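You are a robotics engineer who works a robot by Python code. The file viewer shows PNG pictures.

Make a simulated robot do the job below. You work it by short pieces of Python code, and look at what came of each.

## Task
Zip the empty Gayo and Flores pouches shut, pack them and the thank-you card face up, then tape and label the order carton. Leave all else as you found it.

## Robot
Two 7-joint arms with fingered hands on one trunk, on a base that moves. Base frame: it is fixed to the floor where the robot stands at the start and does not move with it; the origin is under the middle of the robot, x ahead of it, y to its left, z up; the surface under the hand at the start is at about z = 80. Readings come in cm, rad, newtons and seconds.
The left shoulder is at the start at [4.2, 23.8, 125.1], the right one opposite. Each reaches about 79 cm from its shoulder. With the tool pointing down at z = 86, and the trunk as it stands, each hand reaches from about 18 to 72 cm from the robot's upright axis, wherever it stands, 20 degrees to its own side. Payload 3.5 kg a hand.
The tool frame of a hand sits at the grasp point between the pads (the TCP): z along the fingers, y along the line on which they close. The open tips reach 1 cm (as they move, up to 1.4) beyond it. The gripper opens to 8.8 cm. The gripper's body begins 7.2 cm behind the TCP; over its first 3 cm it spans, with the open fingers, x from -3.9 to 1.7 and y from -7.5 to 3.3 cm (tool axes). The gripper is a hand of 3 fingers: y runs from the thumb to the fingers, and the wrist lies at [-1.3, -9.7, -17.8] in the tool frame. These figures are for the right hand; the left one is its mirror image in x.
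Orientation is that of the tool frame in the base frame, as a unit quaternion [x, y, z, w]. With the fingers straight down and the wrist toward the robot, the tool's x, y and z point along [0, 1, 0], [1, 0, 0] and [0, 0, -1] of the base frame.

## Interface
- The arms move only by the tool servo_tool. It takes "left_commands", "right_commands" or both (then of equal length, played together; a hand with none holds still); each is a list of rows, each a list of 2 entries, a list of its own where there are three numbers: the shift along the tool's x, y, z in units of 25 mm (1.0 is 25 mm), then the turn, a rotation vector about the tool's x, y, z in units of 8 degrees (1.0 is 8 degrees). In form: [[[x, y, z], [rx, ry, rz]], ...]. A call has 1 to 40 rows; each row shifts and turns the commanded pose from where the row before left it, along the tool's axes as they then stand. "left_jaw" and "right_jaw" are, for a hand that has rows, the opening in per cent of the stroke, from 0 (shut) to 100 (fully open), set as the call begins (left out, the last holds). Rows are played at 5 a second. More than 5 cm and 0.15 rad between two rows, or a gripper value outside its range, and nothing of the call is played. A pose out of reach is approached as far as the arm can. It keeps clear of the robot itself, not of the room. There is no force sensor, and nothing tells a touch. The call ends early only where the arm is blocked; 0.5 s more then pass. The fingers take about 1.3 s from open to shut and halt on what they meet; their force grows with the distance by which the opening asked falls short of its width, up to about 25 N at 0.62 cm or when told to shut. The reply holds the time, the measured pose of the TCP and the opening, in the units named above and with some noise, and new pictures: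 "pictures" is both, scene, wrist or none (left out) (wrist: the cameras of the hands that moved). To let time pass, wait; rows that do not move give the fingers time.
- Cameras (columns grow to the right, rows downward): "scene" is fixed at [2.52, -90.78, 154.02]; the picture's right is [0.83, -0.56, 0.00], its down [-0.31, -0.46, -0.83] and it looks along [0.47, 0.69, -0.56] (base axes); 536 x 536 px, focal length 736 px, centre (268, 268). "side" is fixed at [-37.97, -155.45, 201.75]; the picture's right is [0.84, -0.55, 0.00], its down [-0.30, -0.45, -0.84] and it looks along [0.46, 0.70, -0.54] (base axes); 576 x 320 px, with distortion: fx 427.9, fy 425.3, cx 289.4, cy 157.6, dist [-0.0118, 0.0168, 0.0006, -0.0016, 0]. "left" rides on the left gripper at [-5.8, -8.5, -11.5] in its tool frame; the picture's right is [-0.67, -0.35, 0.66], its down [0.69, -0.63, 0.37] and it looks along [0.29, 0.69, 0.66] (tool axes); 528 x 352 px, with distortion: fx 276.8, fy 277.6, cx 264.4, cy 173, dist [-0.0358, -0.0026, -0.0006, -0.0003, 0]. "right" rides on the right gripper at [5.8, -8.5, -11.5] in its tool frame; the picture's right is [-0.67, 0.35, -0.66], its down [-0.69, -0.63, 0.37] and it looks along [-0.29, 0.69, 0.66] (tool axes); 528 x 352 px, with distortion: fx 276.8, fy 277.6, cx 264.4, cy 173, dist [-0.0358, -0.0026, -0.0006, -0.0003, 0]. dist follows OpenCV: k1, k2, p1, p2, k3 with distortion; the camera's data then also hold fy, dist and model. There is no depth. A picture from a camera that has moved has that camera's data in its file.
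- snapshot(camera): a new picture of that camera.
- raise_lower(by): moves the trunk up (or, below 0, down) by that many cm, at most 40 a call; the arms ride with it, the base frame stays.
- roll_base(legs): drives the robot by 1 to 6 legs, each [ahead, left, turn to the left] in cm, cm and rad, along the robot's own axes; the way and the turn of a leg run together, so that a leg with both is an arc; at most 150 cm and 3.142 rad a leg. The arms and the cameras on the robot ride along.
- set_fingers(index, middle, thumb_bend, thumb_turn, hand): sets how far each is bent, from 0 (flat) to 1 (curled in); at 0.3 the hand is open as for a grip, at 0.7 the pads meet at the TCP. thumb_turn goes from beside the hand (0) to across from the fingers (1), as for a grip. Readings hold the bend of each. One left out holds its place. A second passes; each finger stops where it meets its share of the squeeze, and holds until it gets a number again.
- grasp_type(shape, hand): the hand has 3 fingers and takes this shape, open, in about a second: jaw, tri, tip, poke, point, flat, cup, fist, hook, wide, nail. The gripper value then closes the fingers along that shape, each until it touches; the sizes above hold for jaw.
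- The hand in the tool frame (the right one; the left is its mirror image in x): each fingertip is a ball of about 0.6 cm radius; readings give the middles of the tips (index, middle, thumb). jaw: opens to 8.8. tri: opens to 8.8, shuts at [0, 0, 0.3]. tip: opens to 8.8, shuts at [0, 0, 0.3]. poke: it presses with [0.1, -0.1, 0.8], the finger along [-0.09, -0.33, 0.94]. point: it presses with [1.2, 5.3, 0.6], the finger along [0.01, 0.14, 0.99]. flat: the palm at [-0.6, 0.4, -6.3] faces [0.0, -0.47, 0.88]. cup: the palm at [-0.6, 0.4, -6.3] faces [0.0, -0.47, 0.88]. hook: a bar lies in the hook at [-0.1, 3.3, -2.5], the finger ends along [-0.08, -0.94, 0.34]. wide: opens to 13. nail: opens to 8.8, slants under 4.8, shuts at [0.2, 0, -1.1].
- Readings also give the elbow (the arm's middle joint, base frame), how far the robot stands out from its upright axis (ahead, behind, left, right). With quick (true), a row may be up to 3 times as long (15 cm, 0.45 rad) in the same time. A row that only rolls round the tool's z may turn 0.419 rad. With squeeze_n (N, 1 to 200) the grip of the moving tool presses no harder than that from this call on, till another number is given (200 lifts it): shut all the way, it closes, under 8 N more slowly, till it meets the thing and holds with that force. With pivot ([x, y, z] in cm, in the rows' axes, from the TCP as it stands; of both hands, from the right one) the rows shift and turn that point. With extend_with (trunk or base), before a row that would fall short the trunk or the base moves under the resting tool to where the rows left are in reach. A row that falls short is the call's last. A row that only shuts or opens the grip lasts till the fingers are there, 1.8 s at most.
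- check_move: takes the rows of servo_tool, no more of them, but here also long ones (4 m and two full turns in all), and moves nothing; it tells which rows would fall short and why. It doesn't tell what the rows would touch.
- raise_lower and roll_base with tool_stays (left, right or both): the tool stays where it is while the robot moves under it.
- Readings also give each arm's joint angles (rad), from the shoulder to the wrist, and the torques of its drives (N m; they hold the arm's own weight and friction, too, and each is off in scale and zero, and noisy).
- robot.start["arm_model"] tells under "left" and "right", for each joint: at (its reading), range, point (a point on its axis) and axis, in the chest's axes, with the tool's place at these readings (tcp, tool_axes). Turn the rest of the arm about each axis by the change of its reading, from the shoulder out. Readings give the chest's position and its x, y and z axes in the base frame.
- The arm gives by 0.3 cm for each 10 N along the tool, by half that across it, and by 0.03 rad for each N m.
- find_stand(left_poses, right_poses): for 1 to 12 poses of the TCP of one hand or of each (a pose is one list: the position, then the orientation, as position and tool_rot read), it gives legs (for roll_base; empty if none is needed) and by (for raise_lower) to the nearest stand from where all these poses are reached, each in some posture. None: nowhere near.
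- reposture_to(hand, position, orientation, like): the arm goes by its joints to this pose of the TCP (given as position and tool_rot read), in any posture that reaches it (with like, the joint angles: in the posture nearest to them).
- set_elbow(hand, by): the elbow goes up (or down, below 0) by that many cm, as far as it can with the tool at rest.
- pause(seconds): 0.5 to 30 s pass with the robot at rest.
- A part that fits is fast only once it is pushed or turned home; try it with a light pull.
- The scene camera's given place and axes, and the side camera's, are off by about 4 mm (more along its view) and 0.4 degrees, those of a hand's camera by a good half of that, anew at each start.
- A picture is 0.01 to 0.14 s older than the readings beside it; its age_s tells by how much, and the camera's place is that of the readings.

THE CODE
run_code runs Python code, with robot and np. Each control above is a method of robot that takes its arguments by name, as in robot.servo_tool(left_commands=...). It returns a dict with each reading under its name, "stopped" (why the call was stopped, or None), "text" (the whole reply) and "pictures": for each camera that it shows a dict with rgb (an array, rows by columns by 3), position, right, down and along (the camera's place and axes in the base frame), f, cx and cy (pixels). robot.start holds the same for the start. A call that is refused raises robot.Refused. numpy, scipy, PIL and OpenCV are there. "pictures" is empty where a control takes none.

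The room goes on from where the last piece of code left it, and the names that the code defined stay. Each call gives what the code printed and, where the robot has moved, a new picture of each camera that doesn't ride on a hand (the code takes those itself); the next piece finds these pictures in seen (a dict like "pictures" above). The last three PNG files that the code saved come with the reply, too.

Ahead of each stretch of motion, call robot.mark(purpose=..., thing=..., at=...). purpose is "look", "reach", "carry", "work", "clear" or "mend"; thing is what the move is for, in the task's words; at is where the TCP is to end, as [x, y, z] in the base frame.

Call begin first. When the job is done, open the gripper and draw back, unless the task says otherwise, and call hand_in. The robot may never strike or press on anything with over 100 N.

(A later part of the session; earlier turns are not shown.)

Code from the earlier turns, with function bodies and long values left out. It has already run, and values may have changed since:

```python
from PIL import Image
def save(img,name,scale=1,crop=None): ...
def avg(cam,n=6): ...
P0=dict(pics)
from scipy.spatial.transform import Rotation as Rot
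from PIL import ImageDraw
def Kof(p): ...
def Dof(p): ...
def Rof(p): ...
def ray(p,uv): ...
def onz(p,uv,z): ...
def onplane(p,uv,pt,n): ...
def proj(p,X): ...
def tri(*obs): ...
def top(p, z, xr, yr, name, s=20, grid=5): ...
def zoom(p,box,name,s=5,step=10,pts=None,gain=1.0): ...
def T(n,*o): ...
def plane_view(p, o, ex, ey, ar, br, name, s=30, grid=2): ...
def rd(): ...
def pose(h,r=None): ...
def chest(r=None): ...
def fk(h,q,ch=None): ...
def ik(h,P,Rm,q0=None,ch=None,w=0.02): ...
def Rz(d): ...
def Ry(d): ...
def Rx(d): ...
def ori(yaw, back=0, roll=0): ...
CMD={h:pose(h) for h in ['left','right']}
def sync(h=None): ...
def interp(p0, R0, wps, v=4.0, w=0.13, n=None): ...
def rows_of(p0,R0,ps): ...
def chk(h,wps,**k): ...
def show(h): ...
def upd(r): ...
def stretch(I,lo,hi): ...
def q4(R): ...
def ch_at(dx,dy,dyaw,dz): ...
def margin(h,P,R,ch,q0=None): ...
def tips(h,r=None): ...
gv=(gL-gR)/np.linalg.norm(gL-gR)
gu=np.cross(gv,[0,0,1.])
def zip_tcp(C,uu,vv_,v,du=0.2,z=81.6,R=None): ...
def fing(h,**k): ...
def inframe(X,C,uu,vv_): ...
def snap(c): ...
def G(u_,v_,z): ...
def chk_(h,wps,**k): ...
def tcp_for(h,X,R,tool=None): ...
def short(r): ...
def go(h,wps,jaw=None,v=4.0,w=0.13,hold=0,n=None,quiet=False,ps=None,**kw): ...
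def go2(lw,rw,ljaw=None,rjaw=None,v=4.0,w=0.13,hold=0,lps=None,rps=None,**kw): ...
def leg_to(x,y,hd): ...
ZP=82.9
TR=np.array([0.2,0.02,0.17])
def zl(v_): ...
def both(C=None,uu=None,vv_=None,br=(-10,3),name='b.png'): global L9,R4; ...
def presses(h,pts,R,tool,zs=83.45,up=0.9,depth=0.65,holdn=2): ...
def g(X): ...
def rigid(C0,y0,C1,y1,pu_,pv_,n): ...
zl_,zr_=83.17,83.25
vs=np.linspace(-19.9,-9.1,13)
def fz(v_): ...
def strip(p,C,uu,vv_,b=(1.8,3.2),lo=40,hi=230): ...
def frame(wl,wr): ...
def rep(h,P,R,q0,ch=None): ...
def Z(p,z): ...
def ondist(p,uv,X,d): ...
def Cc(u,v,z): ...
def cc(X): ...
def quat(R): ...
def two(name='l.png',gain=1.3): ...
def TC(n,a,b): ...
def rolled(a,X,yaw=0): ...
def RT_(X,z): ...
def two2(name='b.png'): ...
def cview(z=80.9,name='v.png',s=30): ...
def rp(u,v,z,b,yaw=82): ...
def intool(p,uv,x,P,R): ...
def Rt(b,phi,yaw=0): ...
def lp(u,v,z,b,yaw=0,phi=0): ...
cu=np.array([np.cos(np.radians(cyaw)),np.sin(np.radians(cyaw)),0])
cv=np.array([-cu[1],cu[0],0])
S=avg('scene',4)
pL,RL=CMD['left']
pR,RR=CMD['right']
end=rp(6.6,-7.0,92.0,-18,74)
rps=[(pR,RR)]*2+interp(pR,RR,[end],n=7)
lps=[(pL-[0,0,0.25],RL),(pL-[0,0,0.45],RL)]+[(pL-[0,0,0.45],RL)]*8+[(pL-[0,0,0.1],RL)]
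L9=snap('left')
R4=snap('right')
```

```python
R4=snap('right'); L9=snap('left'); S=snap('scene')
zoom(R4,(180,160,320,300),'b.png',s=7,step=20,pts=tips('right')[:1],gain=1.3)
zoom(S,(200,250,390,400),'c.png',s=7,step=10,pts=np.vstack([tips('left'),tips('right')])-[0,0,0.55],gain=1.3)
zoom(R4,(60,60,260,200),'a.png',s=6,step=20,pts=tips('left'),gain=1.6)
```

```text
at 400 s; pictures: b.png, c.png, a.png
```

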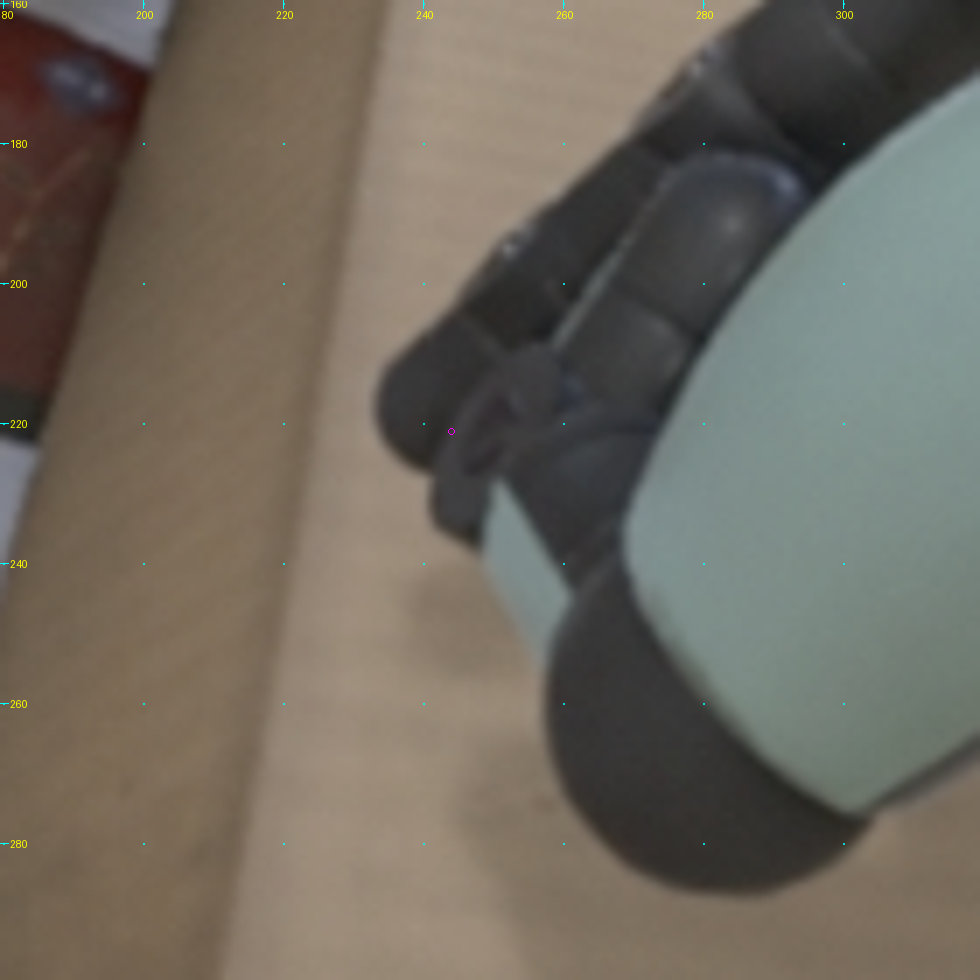

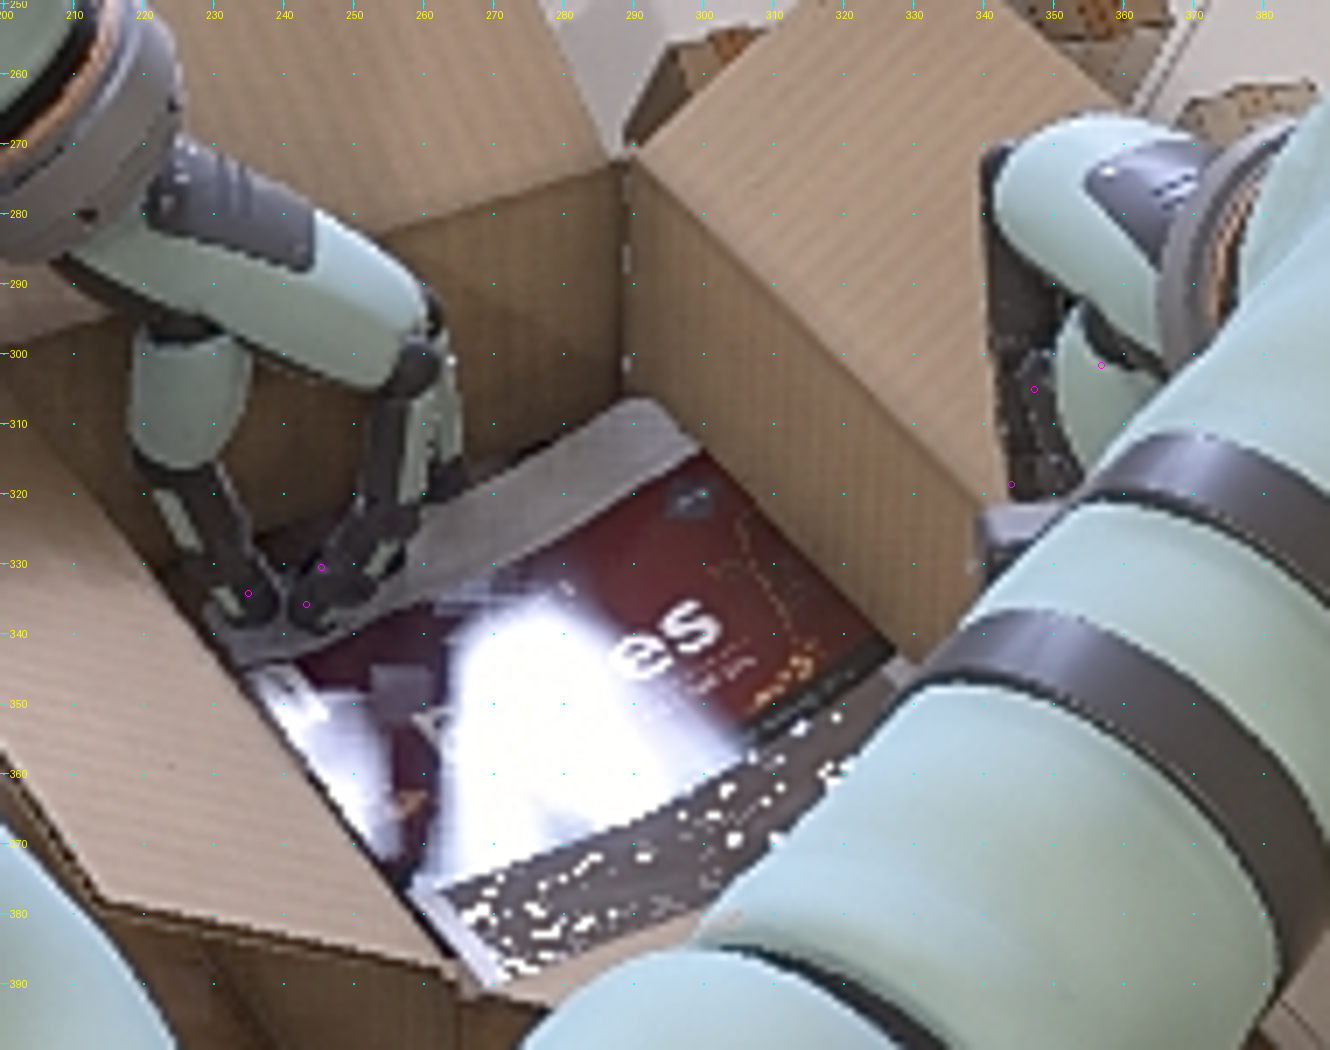

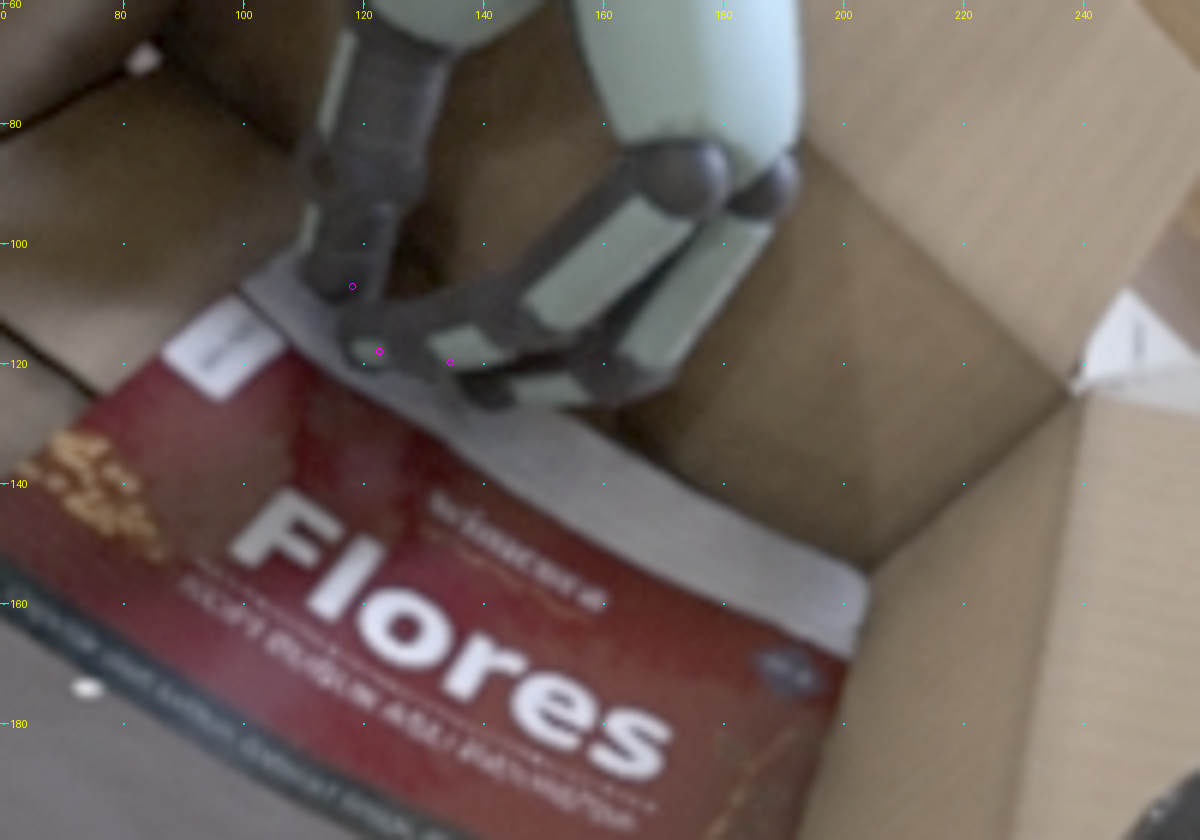

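```python
two()
TC('band far',(0,0),(0,0)) if False else None
print([np.round(cc(t),2) for t in tips('left')])
print('far-top',cc(tri((R4,(203,156)),(S,(291,306)))[0]), cc(onplane(R4,(203,156),Cc(7.7,0,80),cu)))
print('far band',cc(onplane(R4,(186,220),Cc(7.7,0,80),cu)))
```

```text
[array([-1.94,  7.54, 81.55]), array([-1.01,  8.63, 81.48]), array([-2.94,  8.42, 81.62])]
far-top [ 6.38  7.19 84.25] [ 7.7  11.66 81.45]
far band [ 7.7  -0.27 82.61]
at 400 s; pictures: l.png
```

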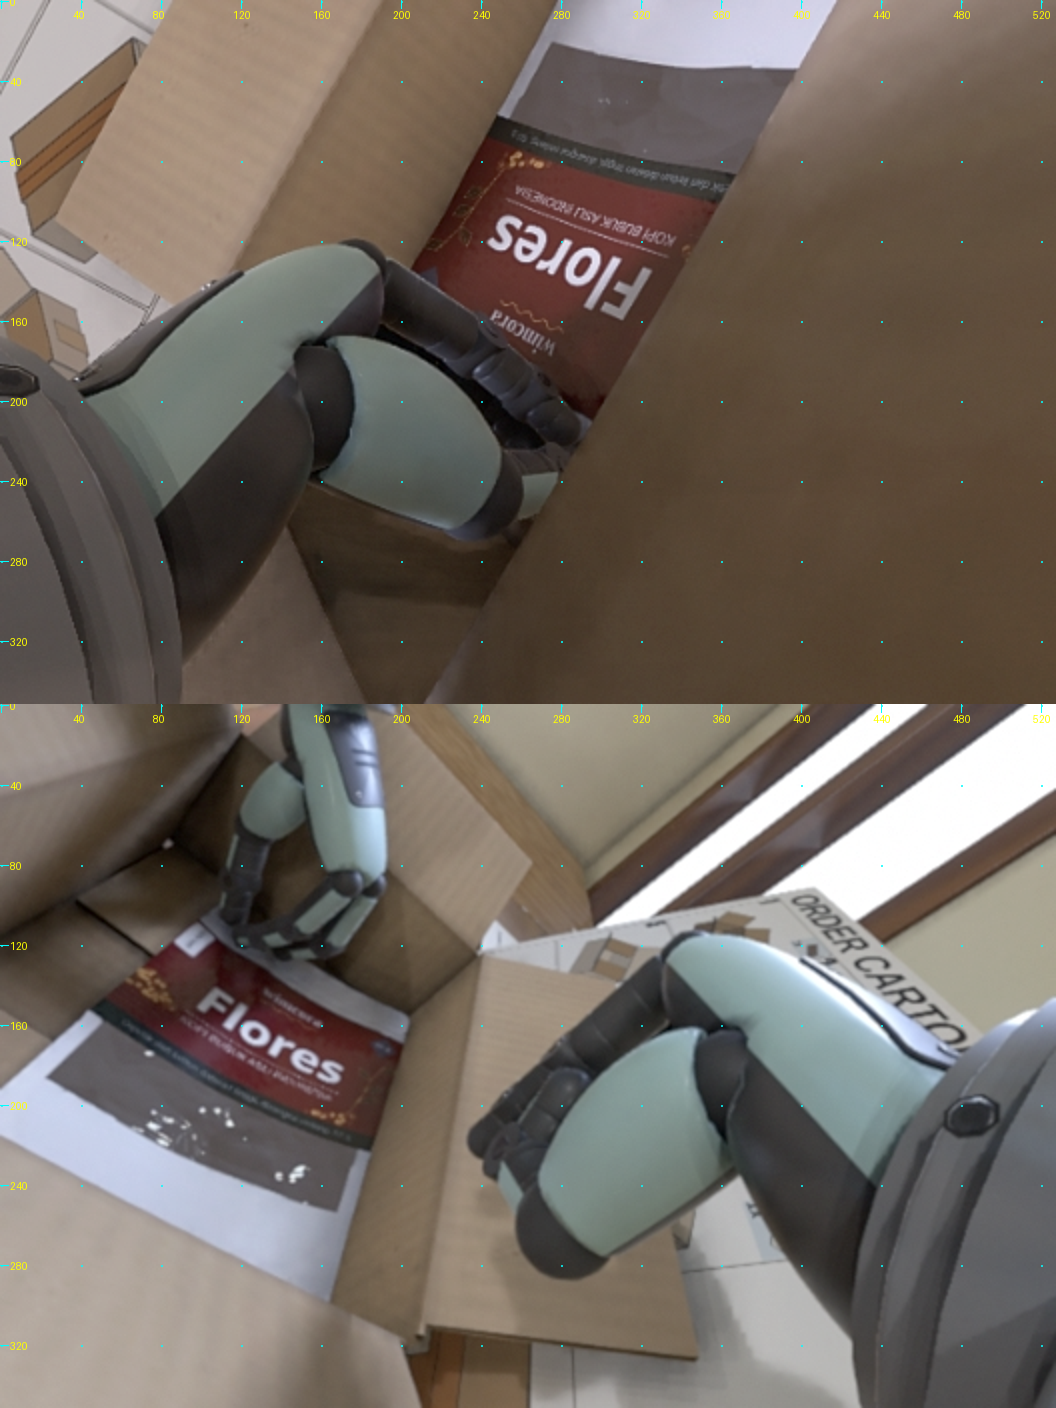

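```python
S=avg('scene',4)
J=Image.new('RGB',(1280,1400))
J.paste(zoom(P0['scene'],(70,180,230,300),None,s=8,step=20),(0,0))
J.paste(zoom(P0['left'],(0,0,528,220),None,s=2,step=40),(0,960))
J.save('a.png')
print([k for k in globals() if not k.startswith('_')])
```

```text
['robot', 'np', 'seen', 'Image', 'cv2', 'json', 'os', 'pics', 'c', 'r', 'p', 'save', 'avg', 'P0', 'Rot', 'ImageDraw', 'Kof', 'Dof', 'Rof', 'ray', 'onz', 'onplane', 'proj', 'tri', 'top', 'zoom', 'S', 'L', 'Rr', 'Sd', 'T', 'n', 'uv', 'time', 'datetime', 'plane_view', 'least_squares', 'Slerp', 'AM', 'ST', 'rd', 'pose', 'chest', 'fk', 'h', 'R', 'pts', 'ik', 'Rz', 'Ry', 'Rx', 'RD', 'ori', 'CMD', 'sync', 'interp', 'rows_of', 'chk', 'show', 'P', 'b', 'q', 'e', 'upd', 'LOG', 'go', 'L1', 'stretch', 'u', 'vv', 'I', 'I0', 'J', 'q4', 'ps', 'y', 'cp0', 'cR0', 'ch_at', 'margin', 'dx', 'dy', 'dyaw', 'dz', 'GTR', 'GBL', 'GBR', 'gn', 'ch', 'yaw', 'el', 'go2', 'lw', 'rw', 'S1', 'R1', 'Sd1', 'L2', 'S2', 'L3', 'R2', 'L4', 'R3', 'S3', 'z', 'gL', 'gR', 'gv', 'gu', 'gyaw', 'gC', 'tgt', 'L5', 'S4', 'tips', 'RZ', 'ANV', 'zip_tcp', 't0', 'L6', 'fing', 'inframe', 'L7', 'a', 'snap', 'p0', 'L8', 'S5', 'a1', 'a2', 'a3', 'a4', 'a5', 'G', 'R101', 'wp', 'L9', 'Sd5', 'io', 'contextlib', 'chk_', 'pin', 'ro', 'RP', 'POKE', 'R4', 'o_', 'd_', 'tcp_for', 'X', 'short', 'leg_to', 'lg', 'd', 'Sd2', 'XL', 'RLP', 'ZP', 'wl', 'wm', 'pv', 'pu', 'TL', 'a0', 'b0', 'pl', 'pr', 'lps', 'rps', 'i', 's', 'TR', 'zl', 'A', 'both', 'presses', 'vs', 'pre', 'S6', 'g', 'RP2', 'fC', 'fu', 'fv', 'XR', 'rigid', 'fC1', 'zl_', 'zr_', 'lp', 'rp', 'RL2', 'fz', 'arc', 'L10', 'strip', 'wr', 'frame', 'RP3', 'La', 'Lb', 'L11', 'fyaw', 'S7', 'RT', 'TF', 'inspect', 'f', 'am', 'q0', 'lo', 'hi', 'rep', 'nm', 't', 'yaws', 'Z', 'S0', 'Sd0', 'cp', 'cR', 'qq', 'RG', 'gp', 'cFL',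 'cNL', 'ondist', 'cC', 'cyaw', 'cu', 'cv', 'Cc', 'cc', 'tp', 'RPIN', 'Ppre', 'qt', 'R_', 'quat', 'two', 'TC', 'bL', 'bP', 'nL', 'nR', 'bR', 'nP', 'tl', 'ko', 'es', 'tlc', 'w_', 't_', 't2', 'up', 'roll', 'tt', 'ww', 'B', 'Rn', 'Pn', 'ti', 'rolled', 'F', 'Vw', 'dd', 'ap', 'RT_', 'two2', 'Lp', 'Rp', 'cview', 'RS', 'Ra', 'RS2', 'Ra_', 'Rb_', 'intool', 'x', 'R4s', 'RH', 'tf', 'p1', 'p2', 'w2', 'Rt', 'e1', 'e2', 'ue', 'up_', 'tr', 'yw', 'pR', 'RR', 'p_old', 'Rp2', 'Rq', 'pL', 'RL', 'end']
at 400 s; pictures: a.png
```

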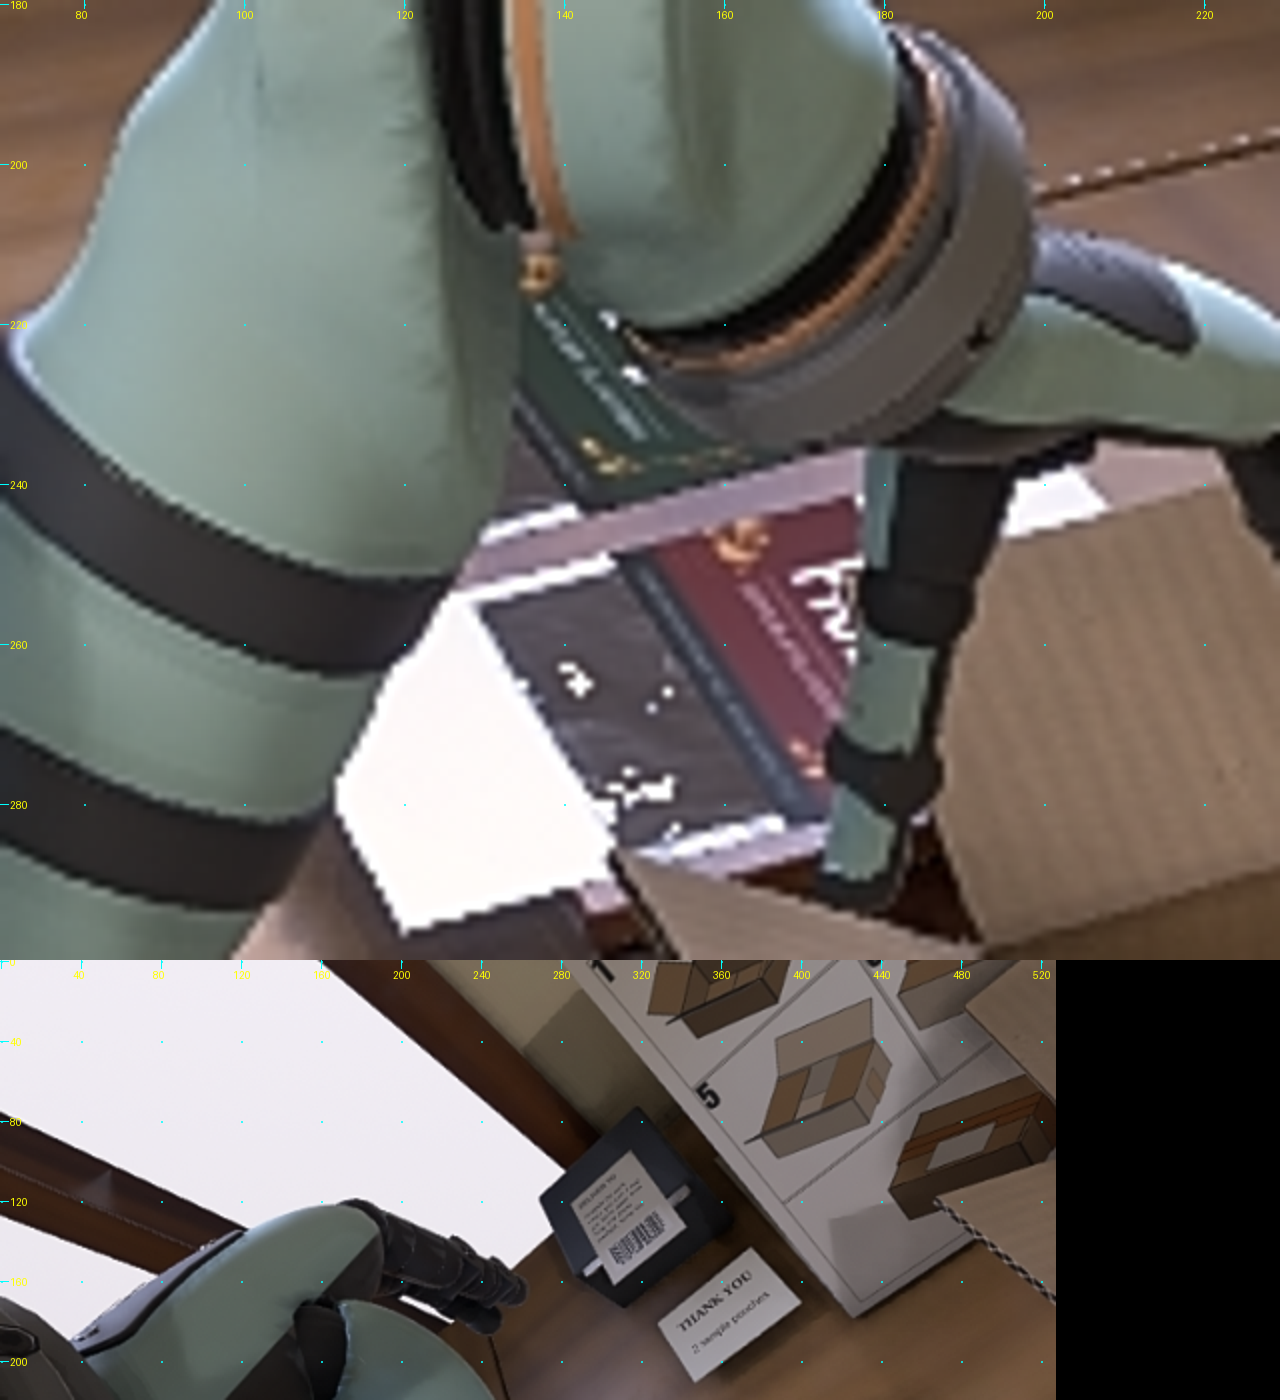

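```python
print(ZP, vs, zl, zl_, zr_)
J=Image.new('RGB',(1584,1408))
for i,n in enumerate(['L2','L3','L4','L5','L6','L7','L8','L10','L11','La','Lb','Lp']):
    p=globals()[n]
    if isinstance(p,dict) and 'rgb' in p:
        I=Image.fromarray(p['rgb']); ImageDraw.Draw(I).text((5,5),n,fill=(255,255,0)); J.paste(I,((i%3)*528,(i//3)*352))
J.save('a.png')
```

```text
82.9 [-19.9 -19.  -18.1 -17.2 -16.3 -15.4 -14.5 -13.6 -12.7 -11.8 -10.9 -10.   -9.1] <function zl at 0x7f532cfb7ce0> 83.17 83.25
at 400 s; pictures: a.png
```

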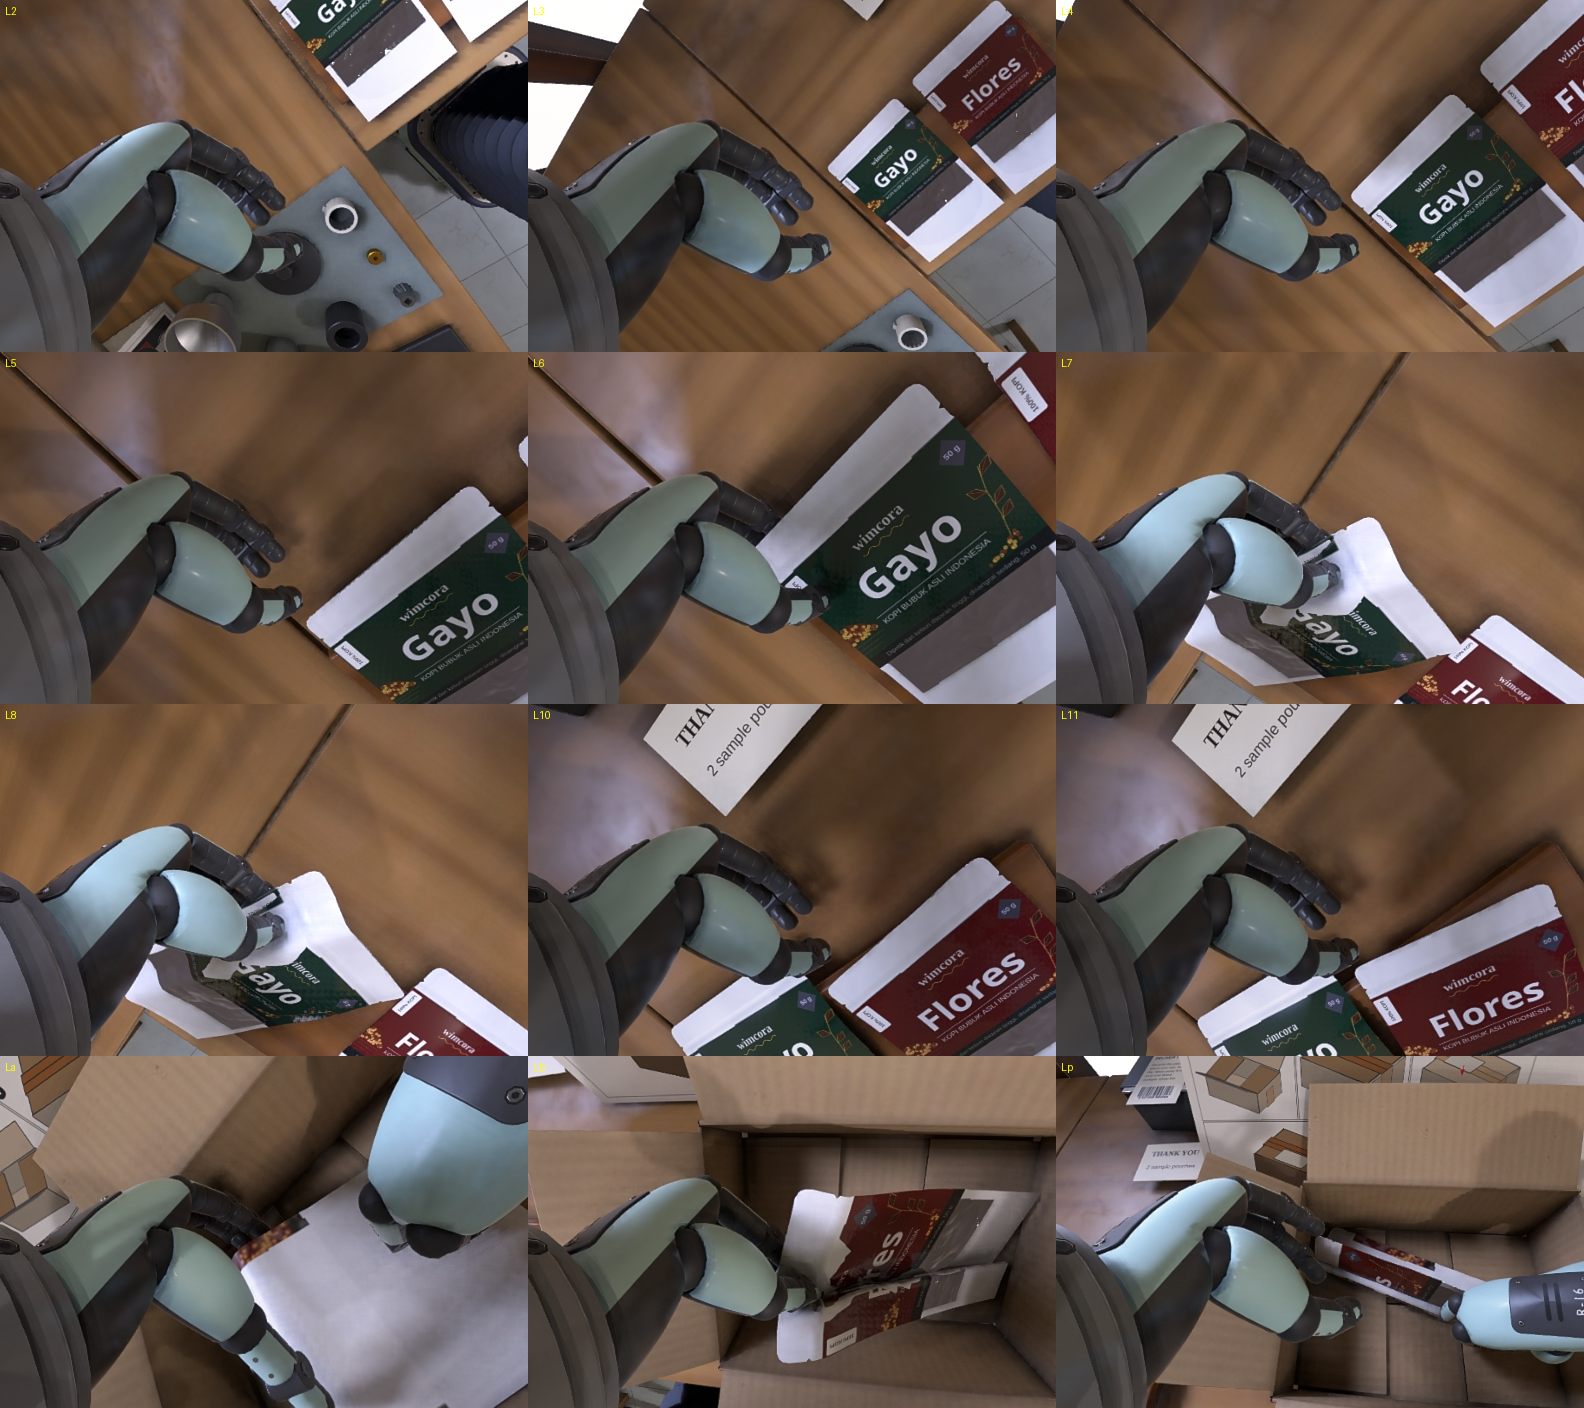

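```python
pL,RL=CMD['left']; pR,RR=CMD['right']
w1=[rp(2.6,-6.3,87,-5,78)+(2.0,),rp(1.8,-6.2,83,0,80)+(1.6,),rp(1.8,-6.2,81.27,0,80)+(0.6,)]
rps=interp(pR,RR,w1)
lps=[(pL+[0,0,0.15],RL)]*len(rps)
n=5
RL2=Rt(10,0,-15)
endL=(pL+[0,0,0.17]-2.3*cu,RL2); endR=rp(-1.1,-6.2,81.27,0,80)
lps+=interp(*lps[-1],[endL],n=n); rps+=interp(*rps[-1],[endR],n=n)
# left lifts off at the end
lps+=interp(*endL,[(endL[0]+[0,0,3.5]+0.5*cu-0.6*cv,Rt(18,0,-8))],n=4)
robot.mark(purpose='mend',thing='Flores pouch',at=list(map(float,endR[0])))
go2(None,None,lps=lps,rps=rps)
print(cc(tips('right')[0]))
L9=snap('left'); R4=snap('right'); two(); cview()
```

```text
left t 405.2 pos [ 47.95 -14.26  84.98] err [ 0.01  0.03 -0.19] rot err deg [ 0.26  0.43 -0.14] w 0.76 bend [0.66, 0.67, 0.67, 1.0] tips [[-0.46, 1.05, 0.3], [0.9, 1.06, 0.34], [-0.05, -1.13, 0.25]] 
  q [0.899, 0.113, -0.981, 1.682, 1.241, -2.208, 1.895] tq [10.25, -0.79, 3.57, 3.97, -0.25, 0.07, 0.04] elbow [39.22, 15.17, 97.98] stopped None
right t 405.2 pos [ 49.71 -28.6   81.55] err [ 0.31 -0.21  0.11] rot err deg [-0.01 -0.11 -0.21] w 0.01 bend [0.71, 0.93, 1.0, 1.0] tips [[0.15, 0.06, 0.18], [-0.8, -0.28, -3.89], [0.41, -0.15, -3.47]] 
  q [0.419, 0.913, -0.504, 1.799, 1.852, -1.398, -0.552] tq [5.95, 4.11, 3.94, 2.68, 0.08, -0.09, 0.01] elbow [23.05, -50.99, 100.55] stopped None
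[-0.71 -6.34 81.37]
at 405 s; pictures: scene, side, l.png, v.png
```

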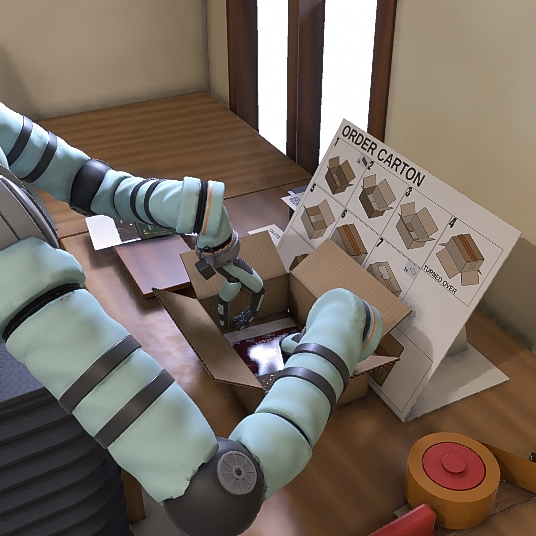

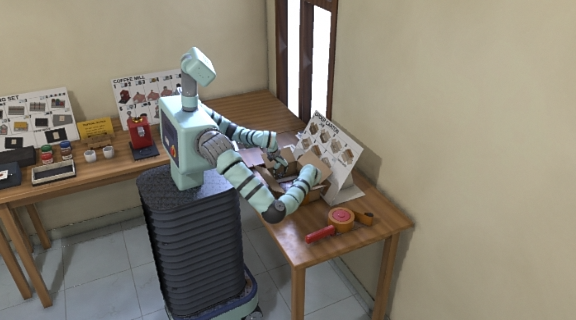

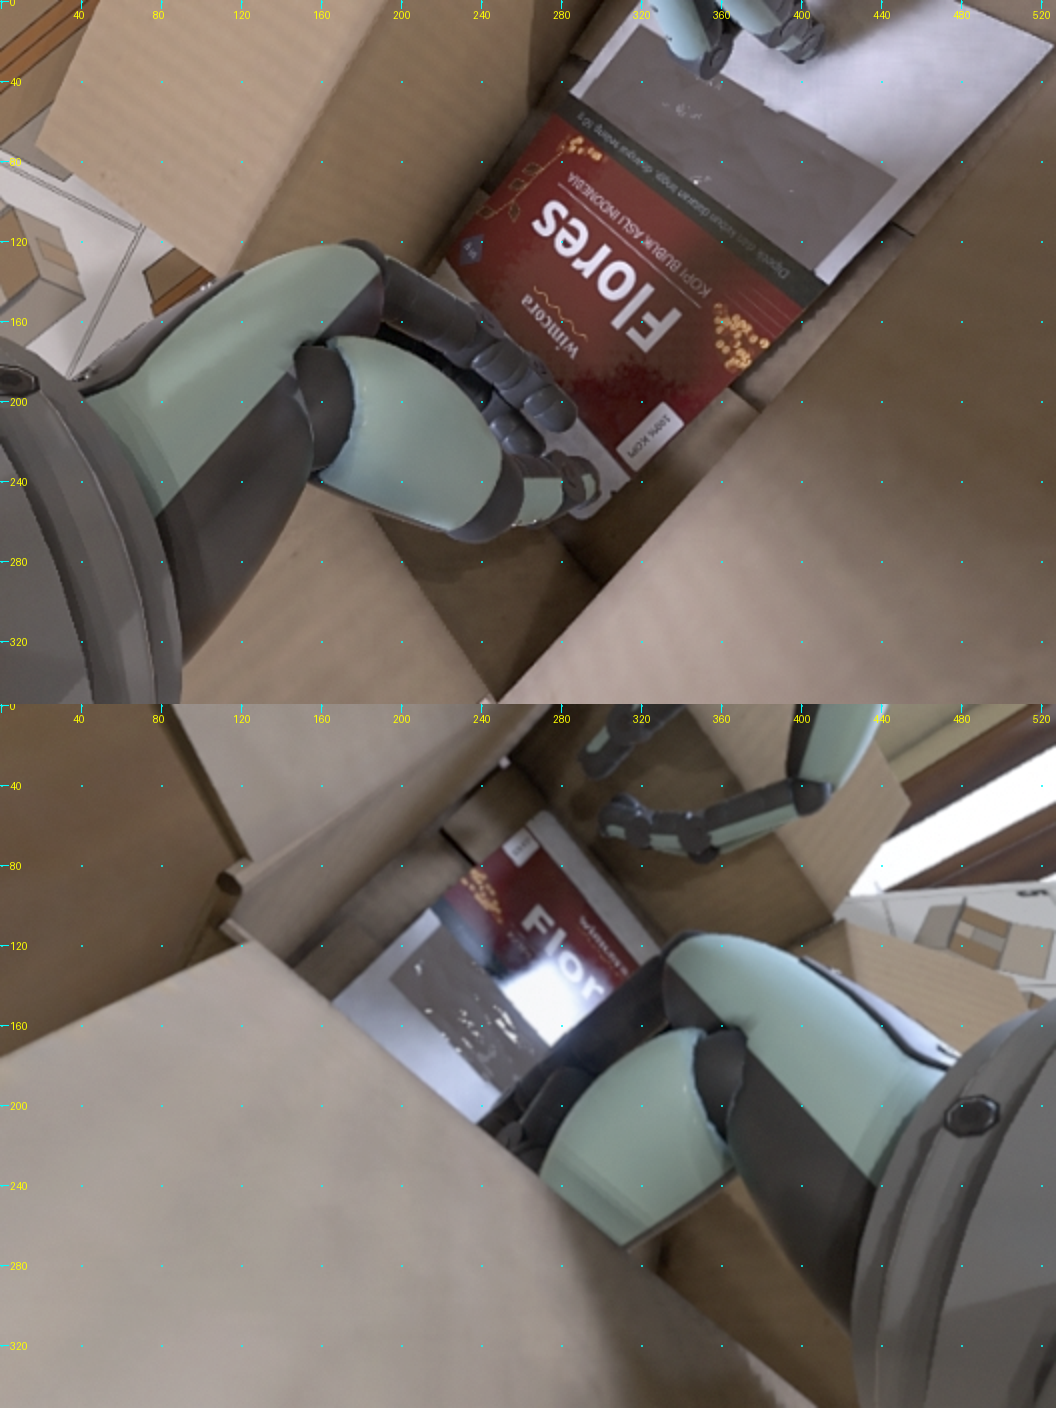

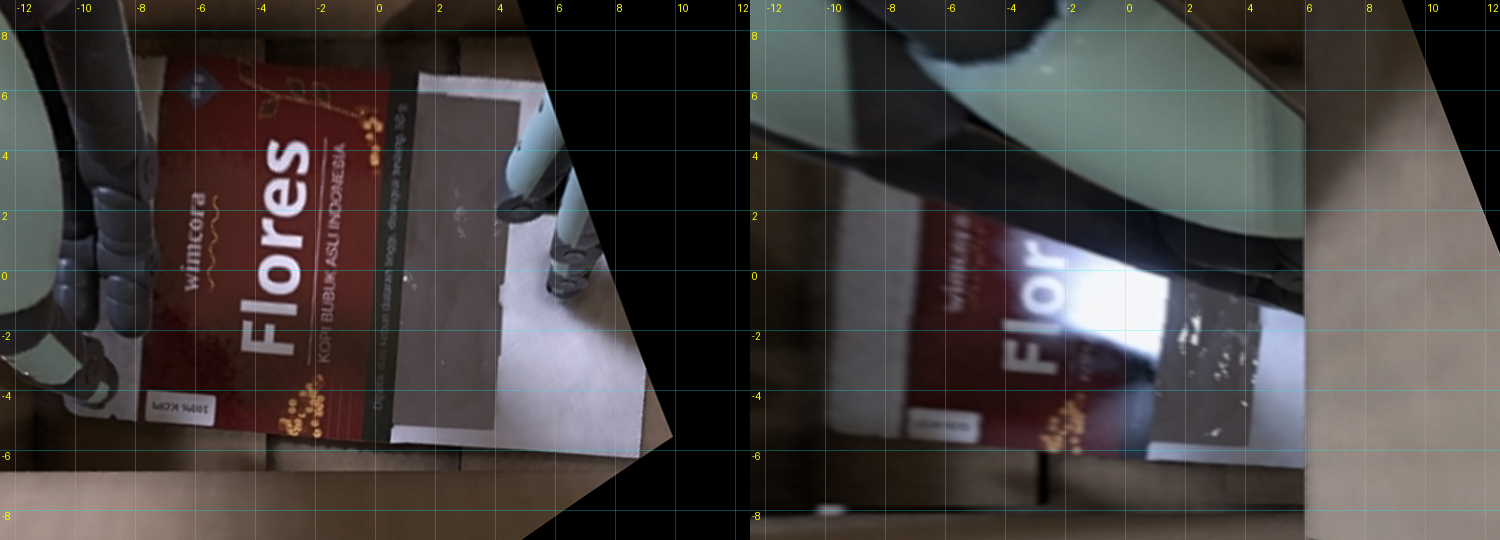

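```python
def ang(R):
    y=R[:,1]; z=R[:,2]
    return np.round([np.degrees(np.arctan2(R[1,0],R[0,0]))-90, np.degrees(np.arcsin(-y[2])), np.degrees(np.arcsin(R[2,0]))],1)
for n in ['RP','RP2','RP3','RL2','RLP','RG']: print(n,ang(globals()[n]))
r=rd(); print({k:r[k] for k in r if k not in('text','pictures') and not k.startswith(('left','right'))})
def Rr_(b,phi,yaw=83): return ori(yaw,b)@Rot.from_rotvec([0,np.radians(phi),0]).as_matrix()
us=np.linspace(-4.7,6.3,13)
def zipv(u): return 7.9+(u+5.3)*(6.95-7.9)/12.2
ZPS=[]
for u in us:
    R_=Rr_(-12,15-27*(u+4.7)/11)
    a=tcp_for('right',Cc(u,zipv(u),82.35),R_,TR); b=tcp_for('right',Cc(u,zipv(u),80.85),R_,TR)
    ZPS.append([(a,R_),(b,R_),(b,R_),(b,R_),(a,R_)])
qr=np.array(r['right_joint angles'])
for k in (0,6,12): print(rep('right',*ZPS[k][1],qr)[1], 'cam',np.round(cc(ZPS[k][1][0]+ZPS[k][1][1]@[5.8,-8.5,-11.5]),1))
qh=[1.506, 0.374, -1.222, 1.628, 1.852, -1.936, 2.089]
print(rep('left',[58,18,98],ori(-14,45),qh)[1]); print(rep('left',[58,18,98],ori(-14,45),np.array(r['left_joint angles']))[1])
S=avg('scene',2); Sd=avg('side',2)
print('leg foot',onz(S,(138,520),0), 'table edge',onz(S,(150,400),79.5),onz(S,(212,535),79.5))
save(Sd['rgb'],'a.png',2)
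```

```text
RP [41. 52.  0.]
RP2 [ 30. -12.   0.]
RP3 [ 30. -18.   0.]
RL2 [-21.7  10.    0. ]
RLP [-70. -28.   0.]
RG [-7.4 53.   0. ]
{'stopped': None, 'time_s': 405.2, 'trunk travel left (down, up)': [-26.1, 19.4], 'robot x, y, heading': [10.85, -3.92, -0.063], 'stands out': [46.5, 25.2, 30.1, 53.9], 'chest position': [10.82, -4.19, 118.39], 'chest axes': [[0.9925, -0.066, -0.1025], [0.0665, 0.9978, 0.0013], [0.1022, -0.0081, 0.9947]]}
e 0.0 q [ 0.55  0.62 -0.66  1.65  1.97 -1.42 -0.45] marg 0.86 elbow [ 28. -44.  96.] wrist [ 52. -28.  95.] cam [-7.1 -3.1 91.5]
e 0.0 q [ 0.56  0.59 -0.6   1.62  1.8  -1.32 -0.6 ] marg 0.90 elbow [ 28. -43.  96.] wrist [ 53. -28.  96.] cam [-4.5 -3.3 90.6]
e 0.0 q [ 0.56  0.56 -0.54  1.56  1.64 -1.18 -0.78] marg 0.95 elbow [ 29. -42.  96.] wrist [ 54. -29.  96.] cam [-1.7 -3.4 89.1]
e 0.0 q [ 1.23  1.03 -1.    1.56  2.3  -2.17  1.34] marg 0.57 elbow [ 42.  37. 116.] wrist [ 64.  18. 117.]
e 0.0 q [ 1.1   0.94 -0.75  1.55  2.33 -2.43  1.5 ] marg 0.43 elbow [ 42.  36. 112.] wrist [ 64.  18. 117.]
leg foot [41.92 23.99  0.  ] table edge [ 32.07 -17.67  79.5 ] [ 27.85 -42.08  79.5 ]
at 405 s; pictures: a.png
```

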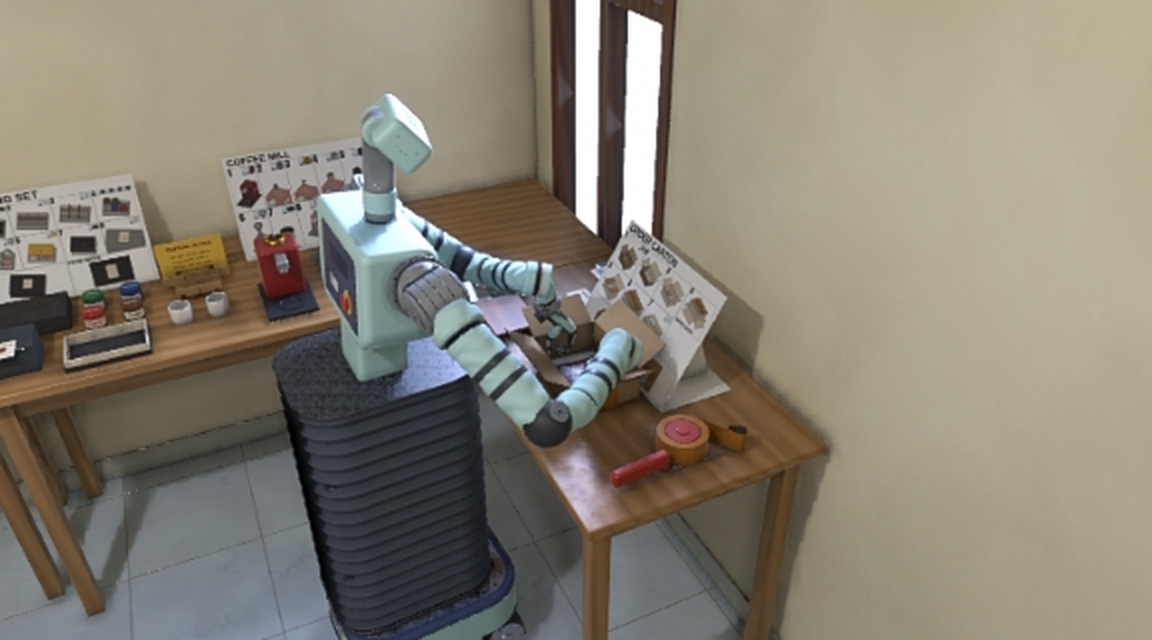

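```python
ZPS=[]
for u in us:
    R_=Rr_(-7,14-25*(u+4.7)/11)
    a=tcp_for('right',Cc(u,zipv(u),82.35),R_,TR); b=tcp_for('right',Cc(u,zipv(u),80.85),R_,TR)
    ZPS.append([(a,R_),(b,R_),(b,R_),(b,R_),(a,R_)])
pL,RL=CMD['left']; pR,RR=CMD['right']
lw=[(Cc(-2,7,94),Rt(25,0,-8),3.5),(np.array([53,-2,99.]),ori(-14,35),4),(np.array([60,18,97.]),ori(-14,48),4)]
rw=[(pR+[0,0,2.0],RR,0.7),(pR+[0,0,3.0]+2*cv,Rr_(-2,4),1.0),(ZPS[0][0][0]+[0,0,1.5]-1.5*cv,ZPS[0][0][1],2.2),(ZPS[0][0][0],ZPS[0][0][1],1.0)]
print(chk_('left',lw),chk_('right',rw))
robot.mark(purpose='reach',thing='zip of the Flores pouch',at=list(map(float,ZPS[0][0][0])))
go2(lw,rw,ljaw=26)
print(cc(tips('right')[0]))
L9=snap('left'); R4=snap('right'); two()
```

```text
every row is in reach every row is in reach
left t 409.4 pos [60.08 17.8  97.08] err [ 0.08 -0.2   0.08] rot err deg [ 0.21  0.06 -0.31] w 2.09 bend [0.6, 0.6, 0.61, 1.0] tips [[-0.54, 1.67, 0.26], [0.88, 1.6, 0.31], [-0.03, -1.84, 0.31]] 
  q [1.154, 0.873, -0.805, 1.403, 2.332, -2.457, 1.454] tq [13.83, 6.75, 4.84, 1.78, 0.04, 0.11, 0.0] elbow [43.34, 34.13, 112.25] stopped None
right t 409.4 pos [ 47.89 -14.1   82.41] err [ 0.39 -0.08 -0.05] rot err deg [-0.02 -0.18 -0.24] w 0.01 bend [0.71, 0.93, 1.0, 1.0] tips [[0.21, -0.23, 0.16], [-0.8, -0.28, -3.89], [0.48, -0.26, -3.48]] 
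  q [0.609, 0.675, -0.719, 1.737, 1.911, -1.414, -0.312] tq [8.19, 2.55, 5.75, 4.14, 0.54, 0.15, 0.05] elbow [29.16, -44.79, 98.01] stopped None
[-4.31  7.57 82.28]
at 409 s; pictures: scene, side, l.png
```

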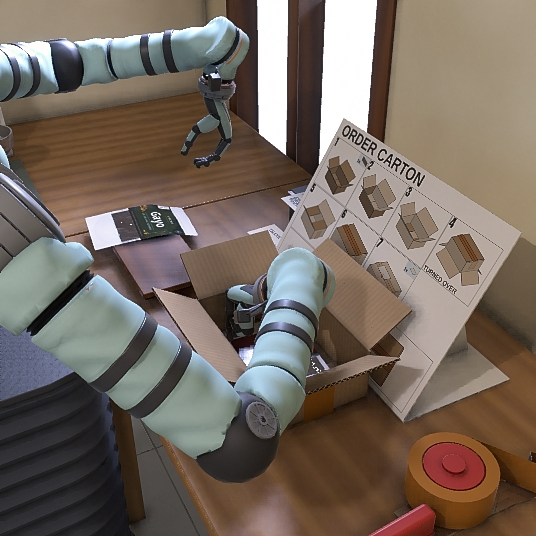

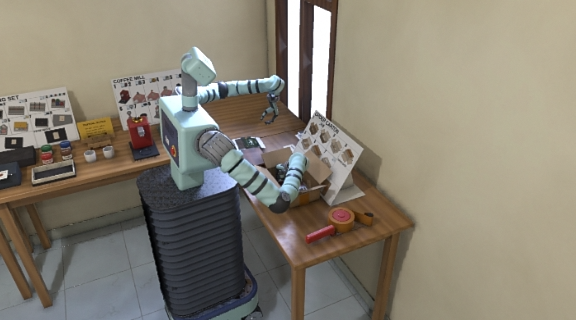

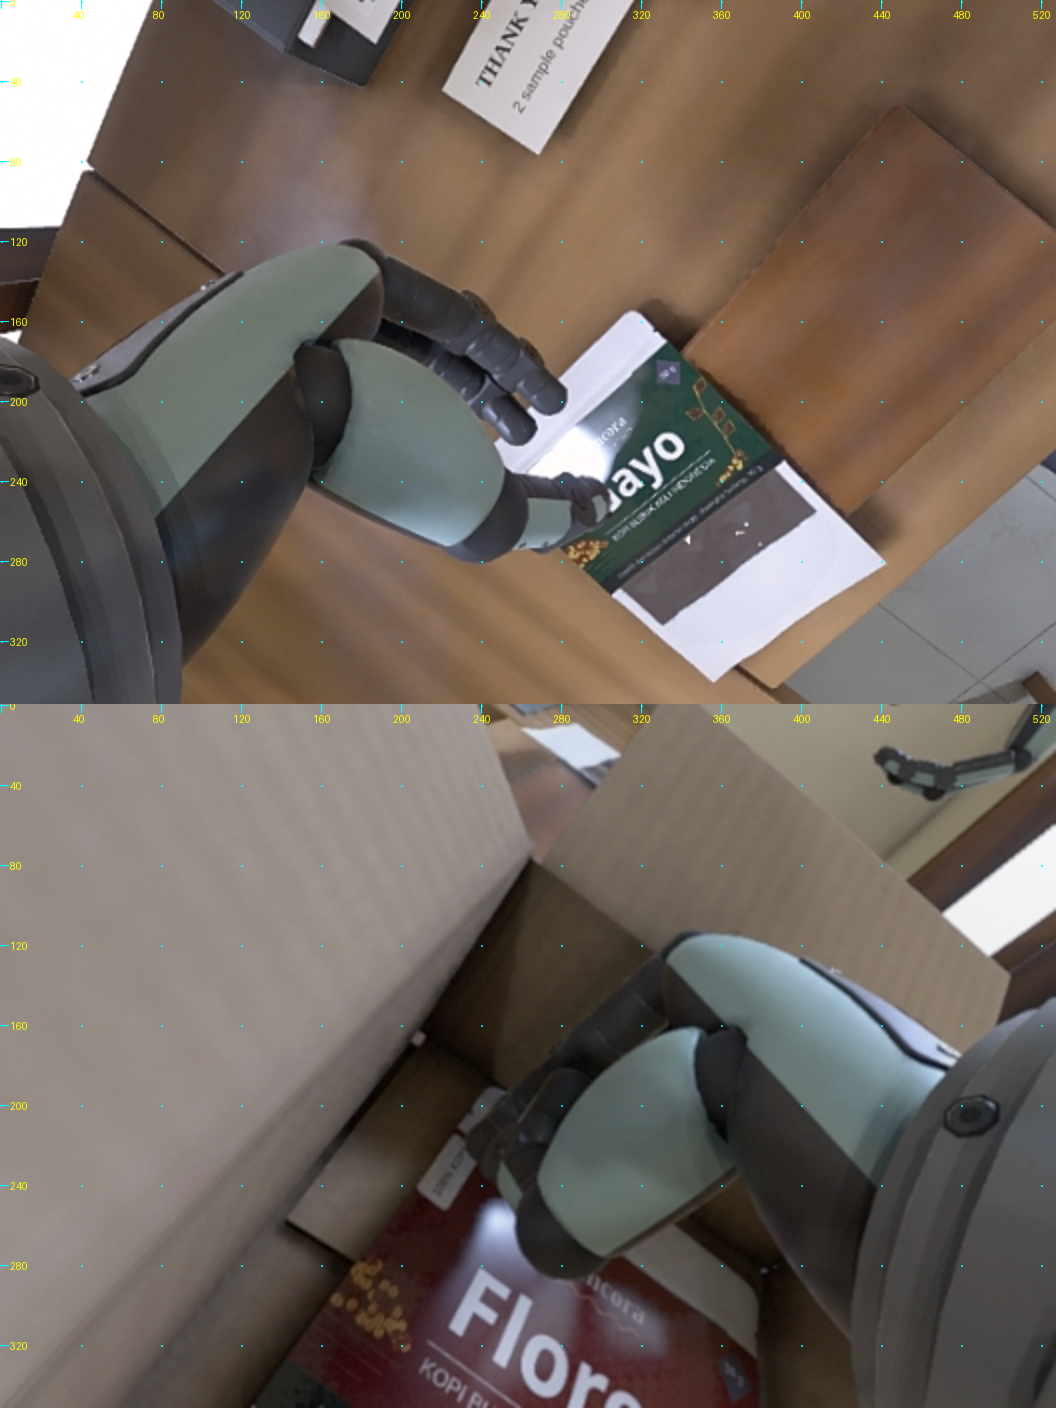

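```python
L9=avg('left',8); R4=avg('right',6)
I=plane_view(L9,G(0,0,83.0),-gv,gu,(-8,8),(-6,5),None,s=70,grid=1)
a=np.array(I.convert('RGB')).astype(float); b=np.clip((a-150)*2.6,0,255).astype(np.uint8)
J=Image.new('RGB',(I.width,I.height*2)); J.paste(I,(0,0)); J.paste(Image.fromarray(b),(0,I.height)); J.save('a.png')
I=plane_view(R4,Cc(0,0,80.85),-cv,cu,(-12.5,-1),(-9,9),None,s=55,grid=1); a=np.array(I.convert('RGB')).astype(float); Image.fromarray((255*(a/255)**0.6).astype(np.uint8)).save('b.png')
```

```text
at 409 s; pictures: a.png, b.png
```

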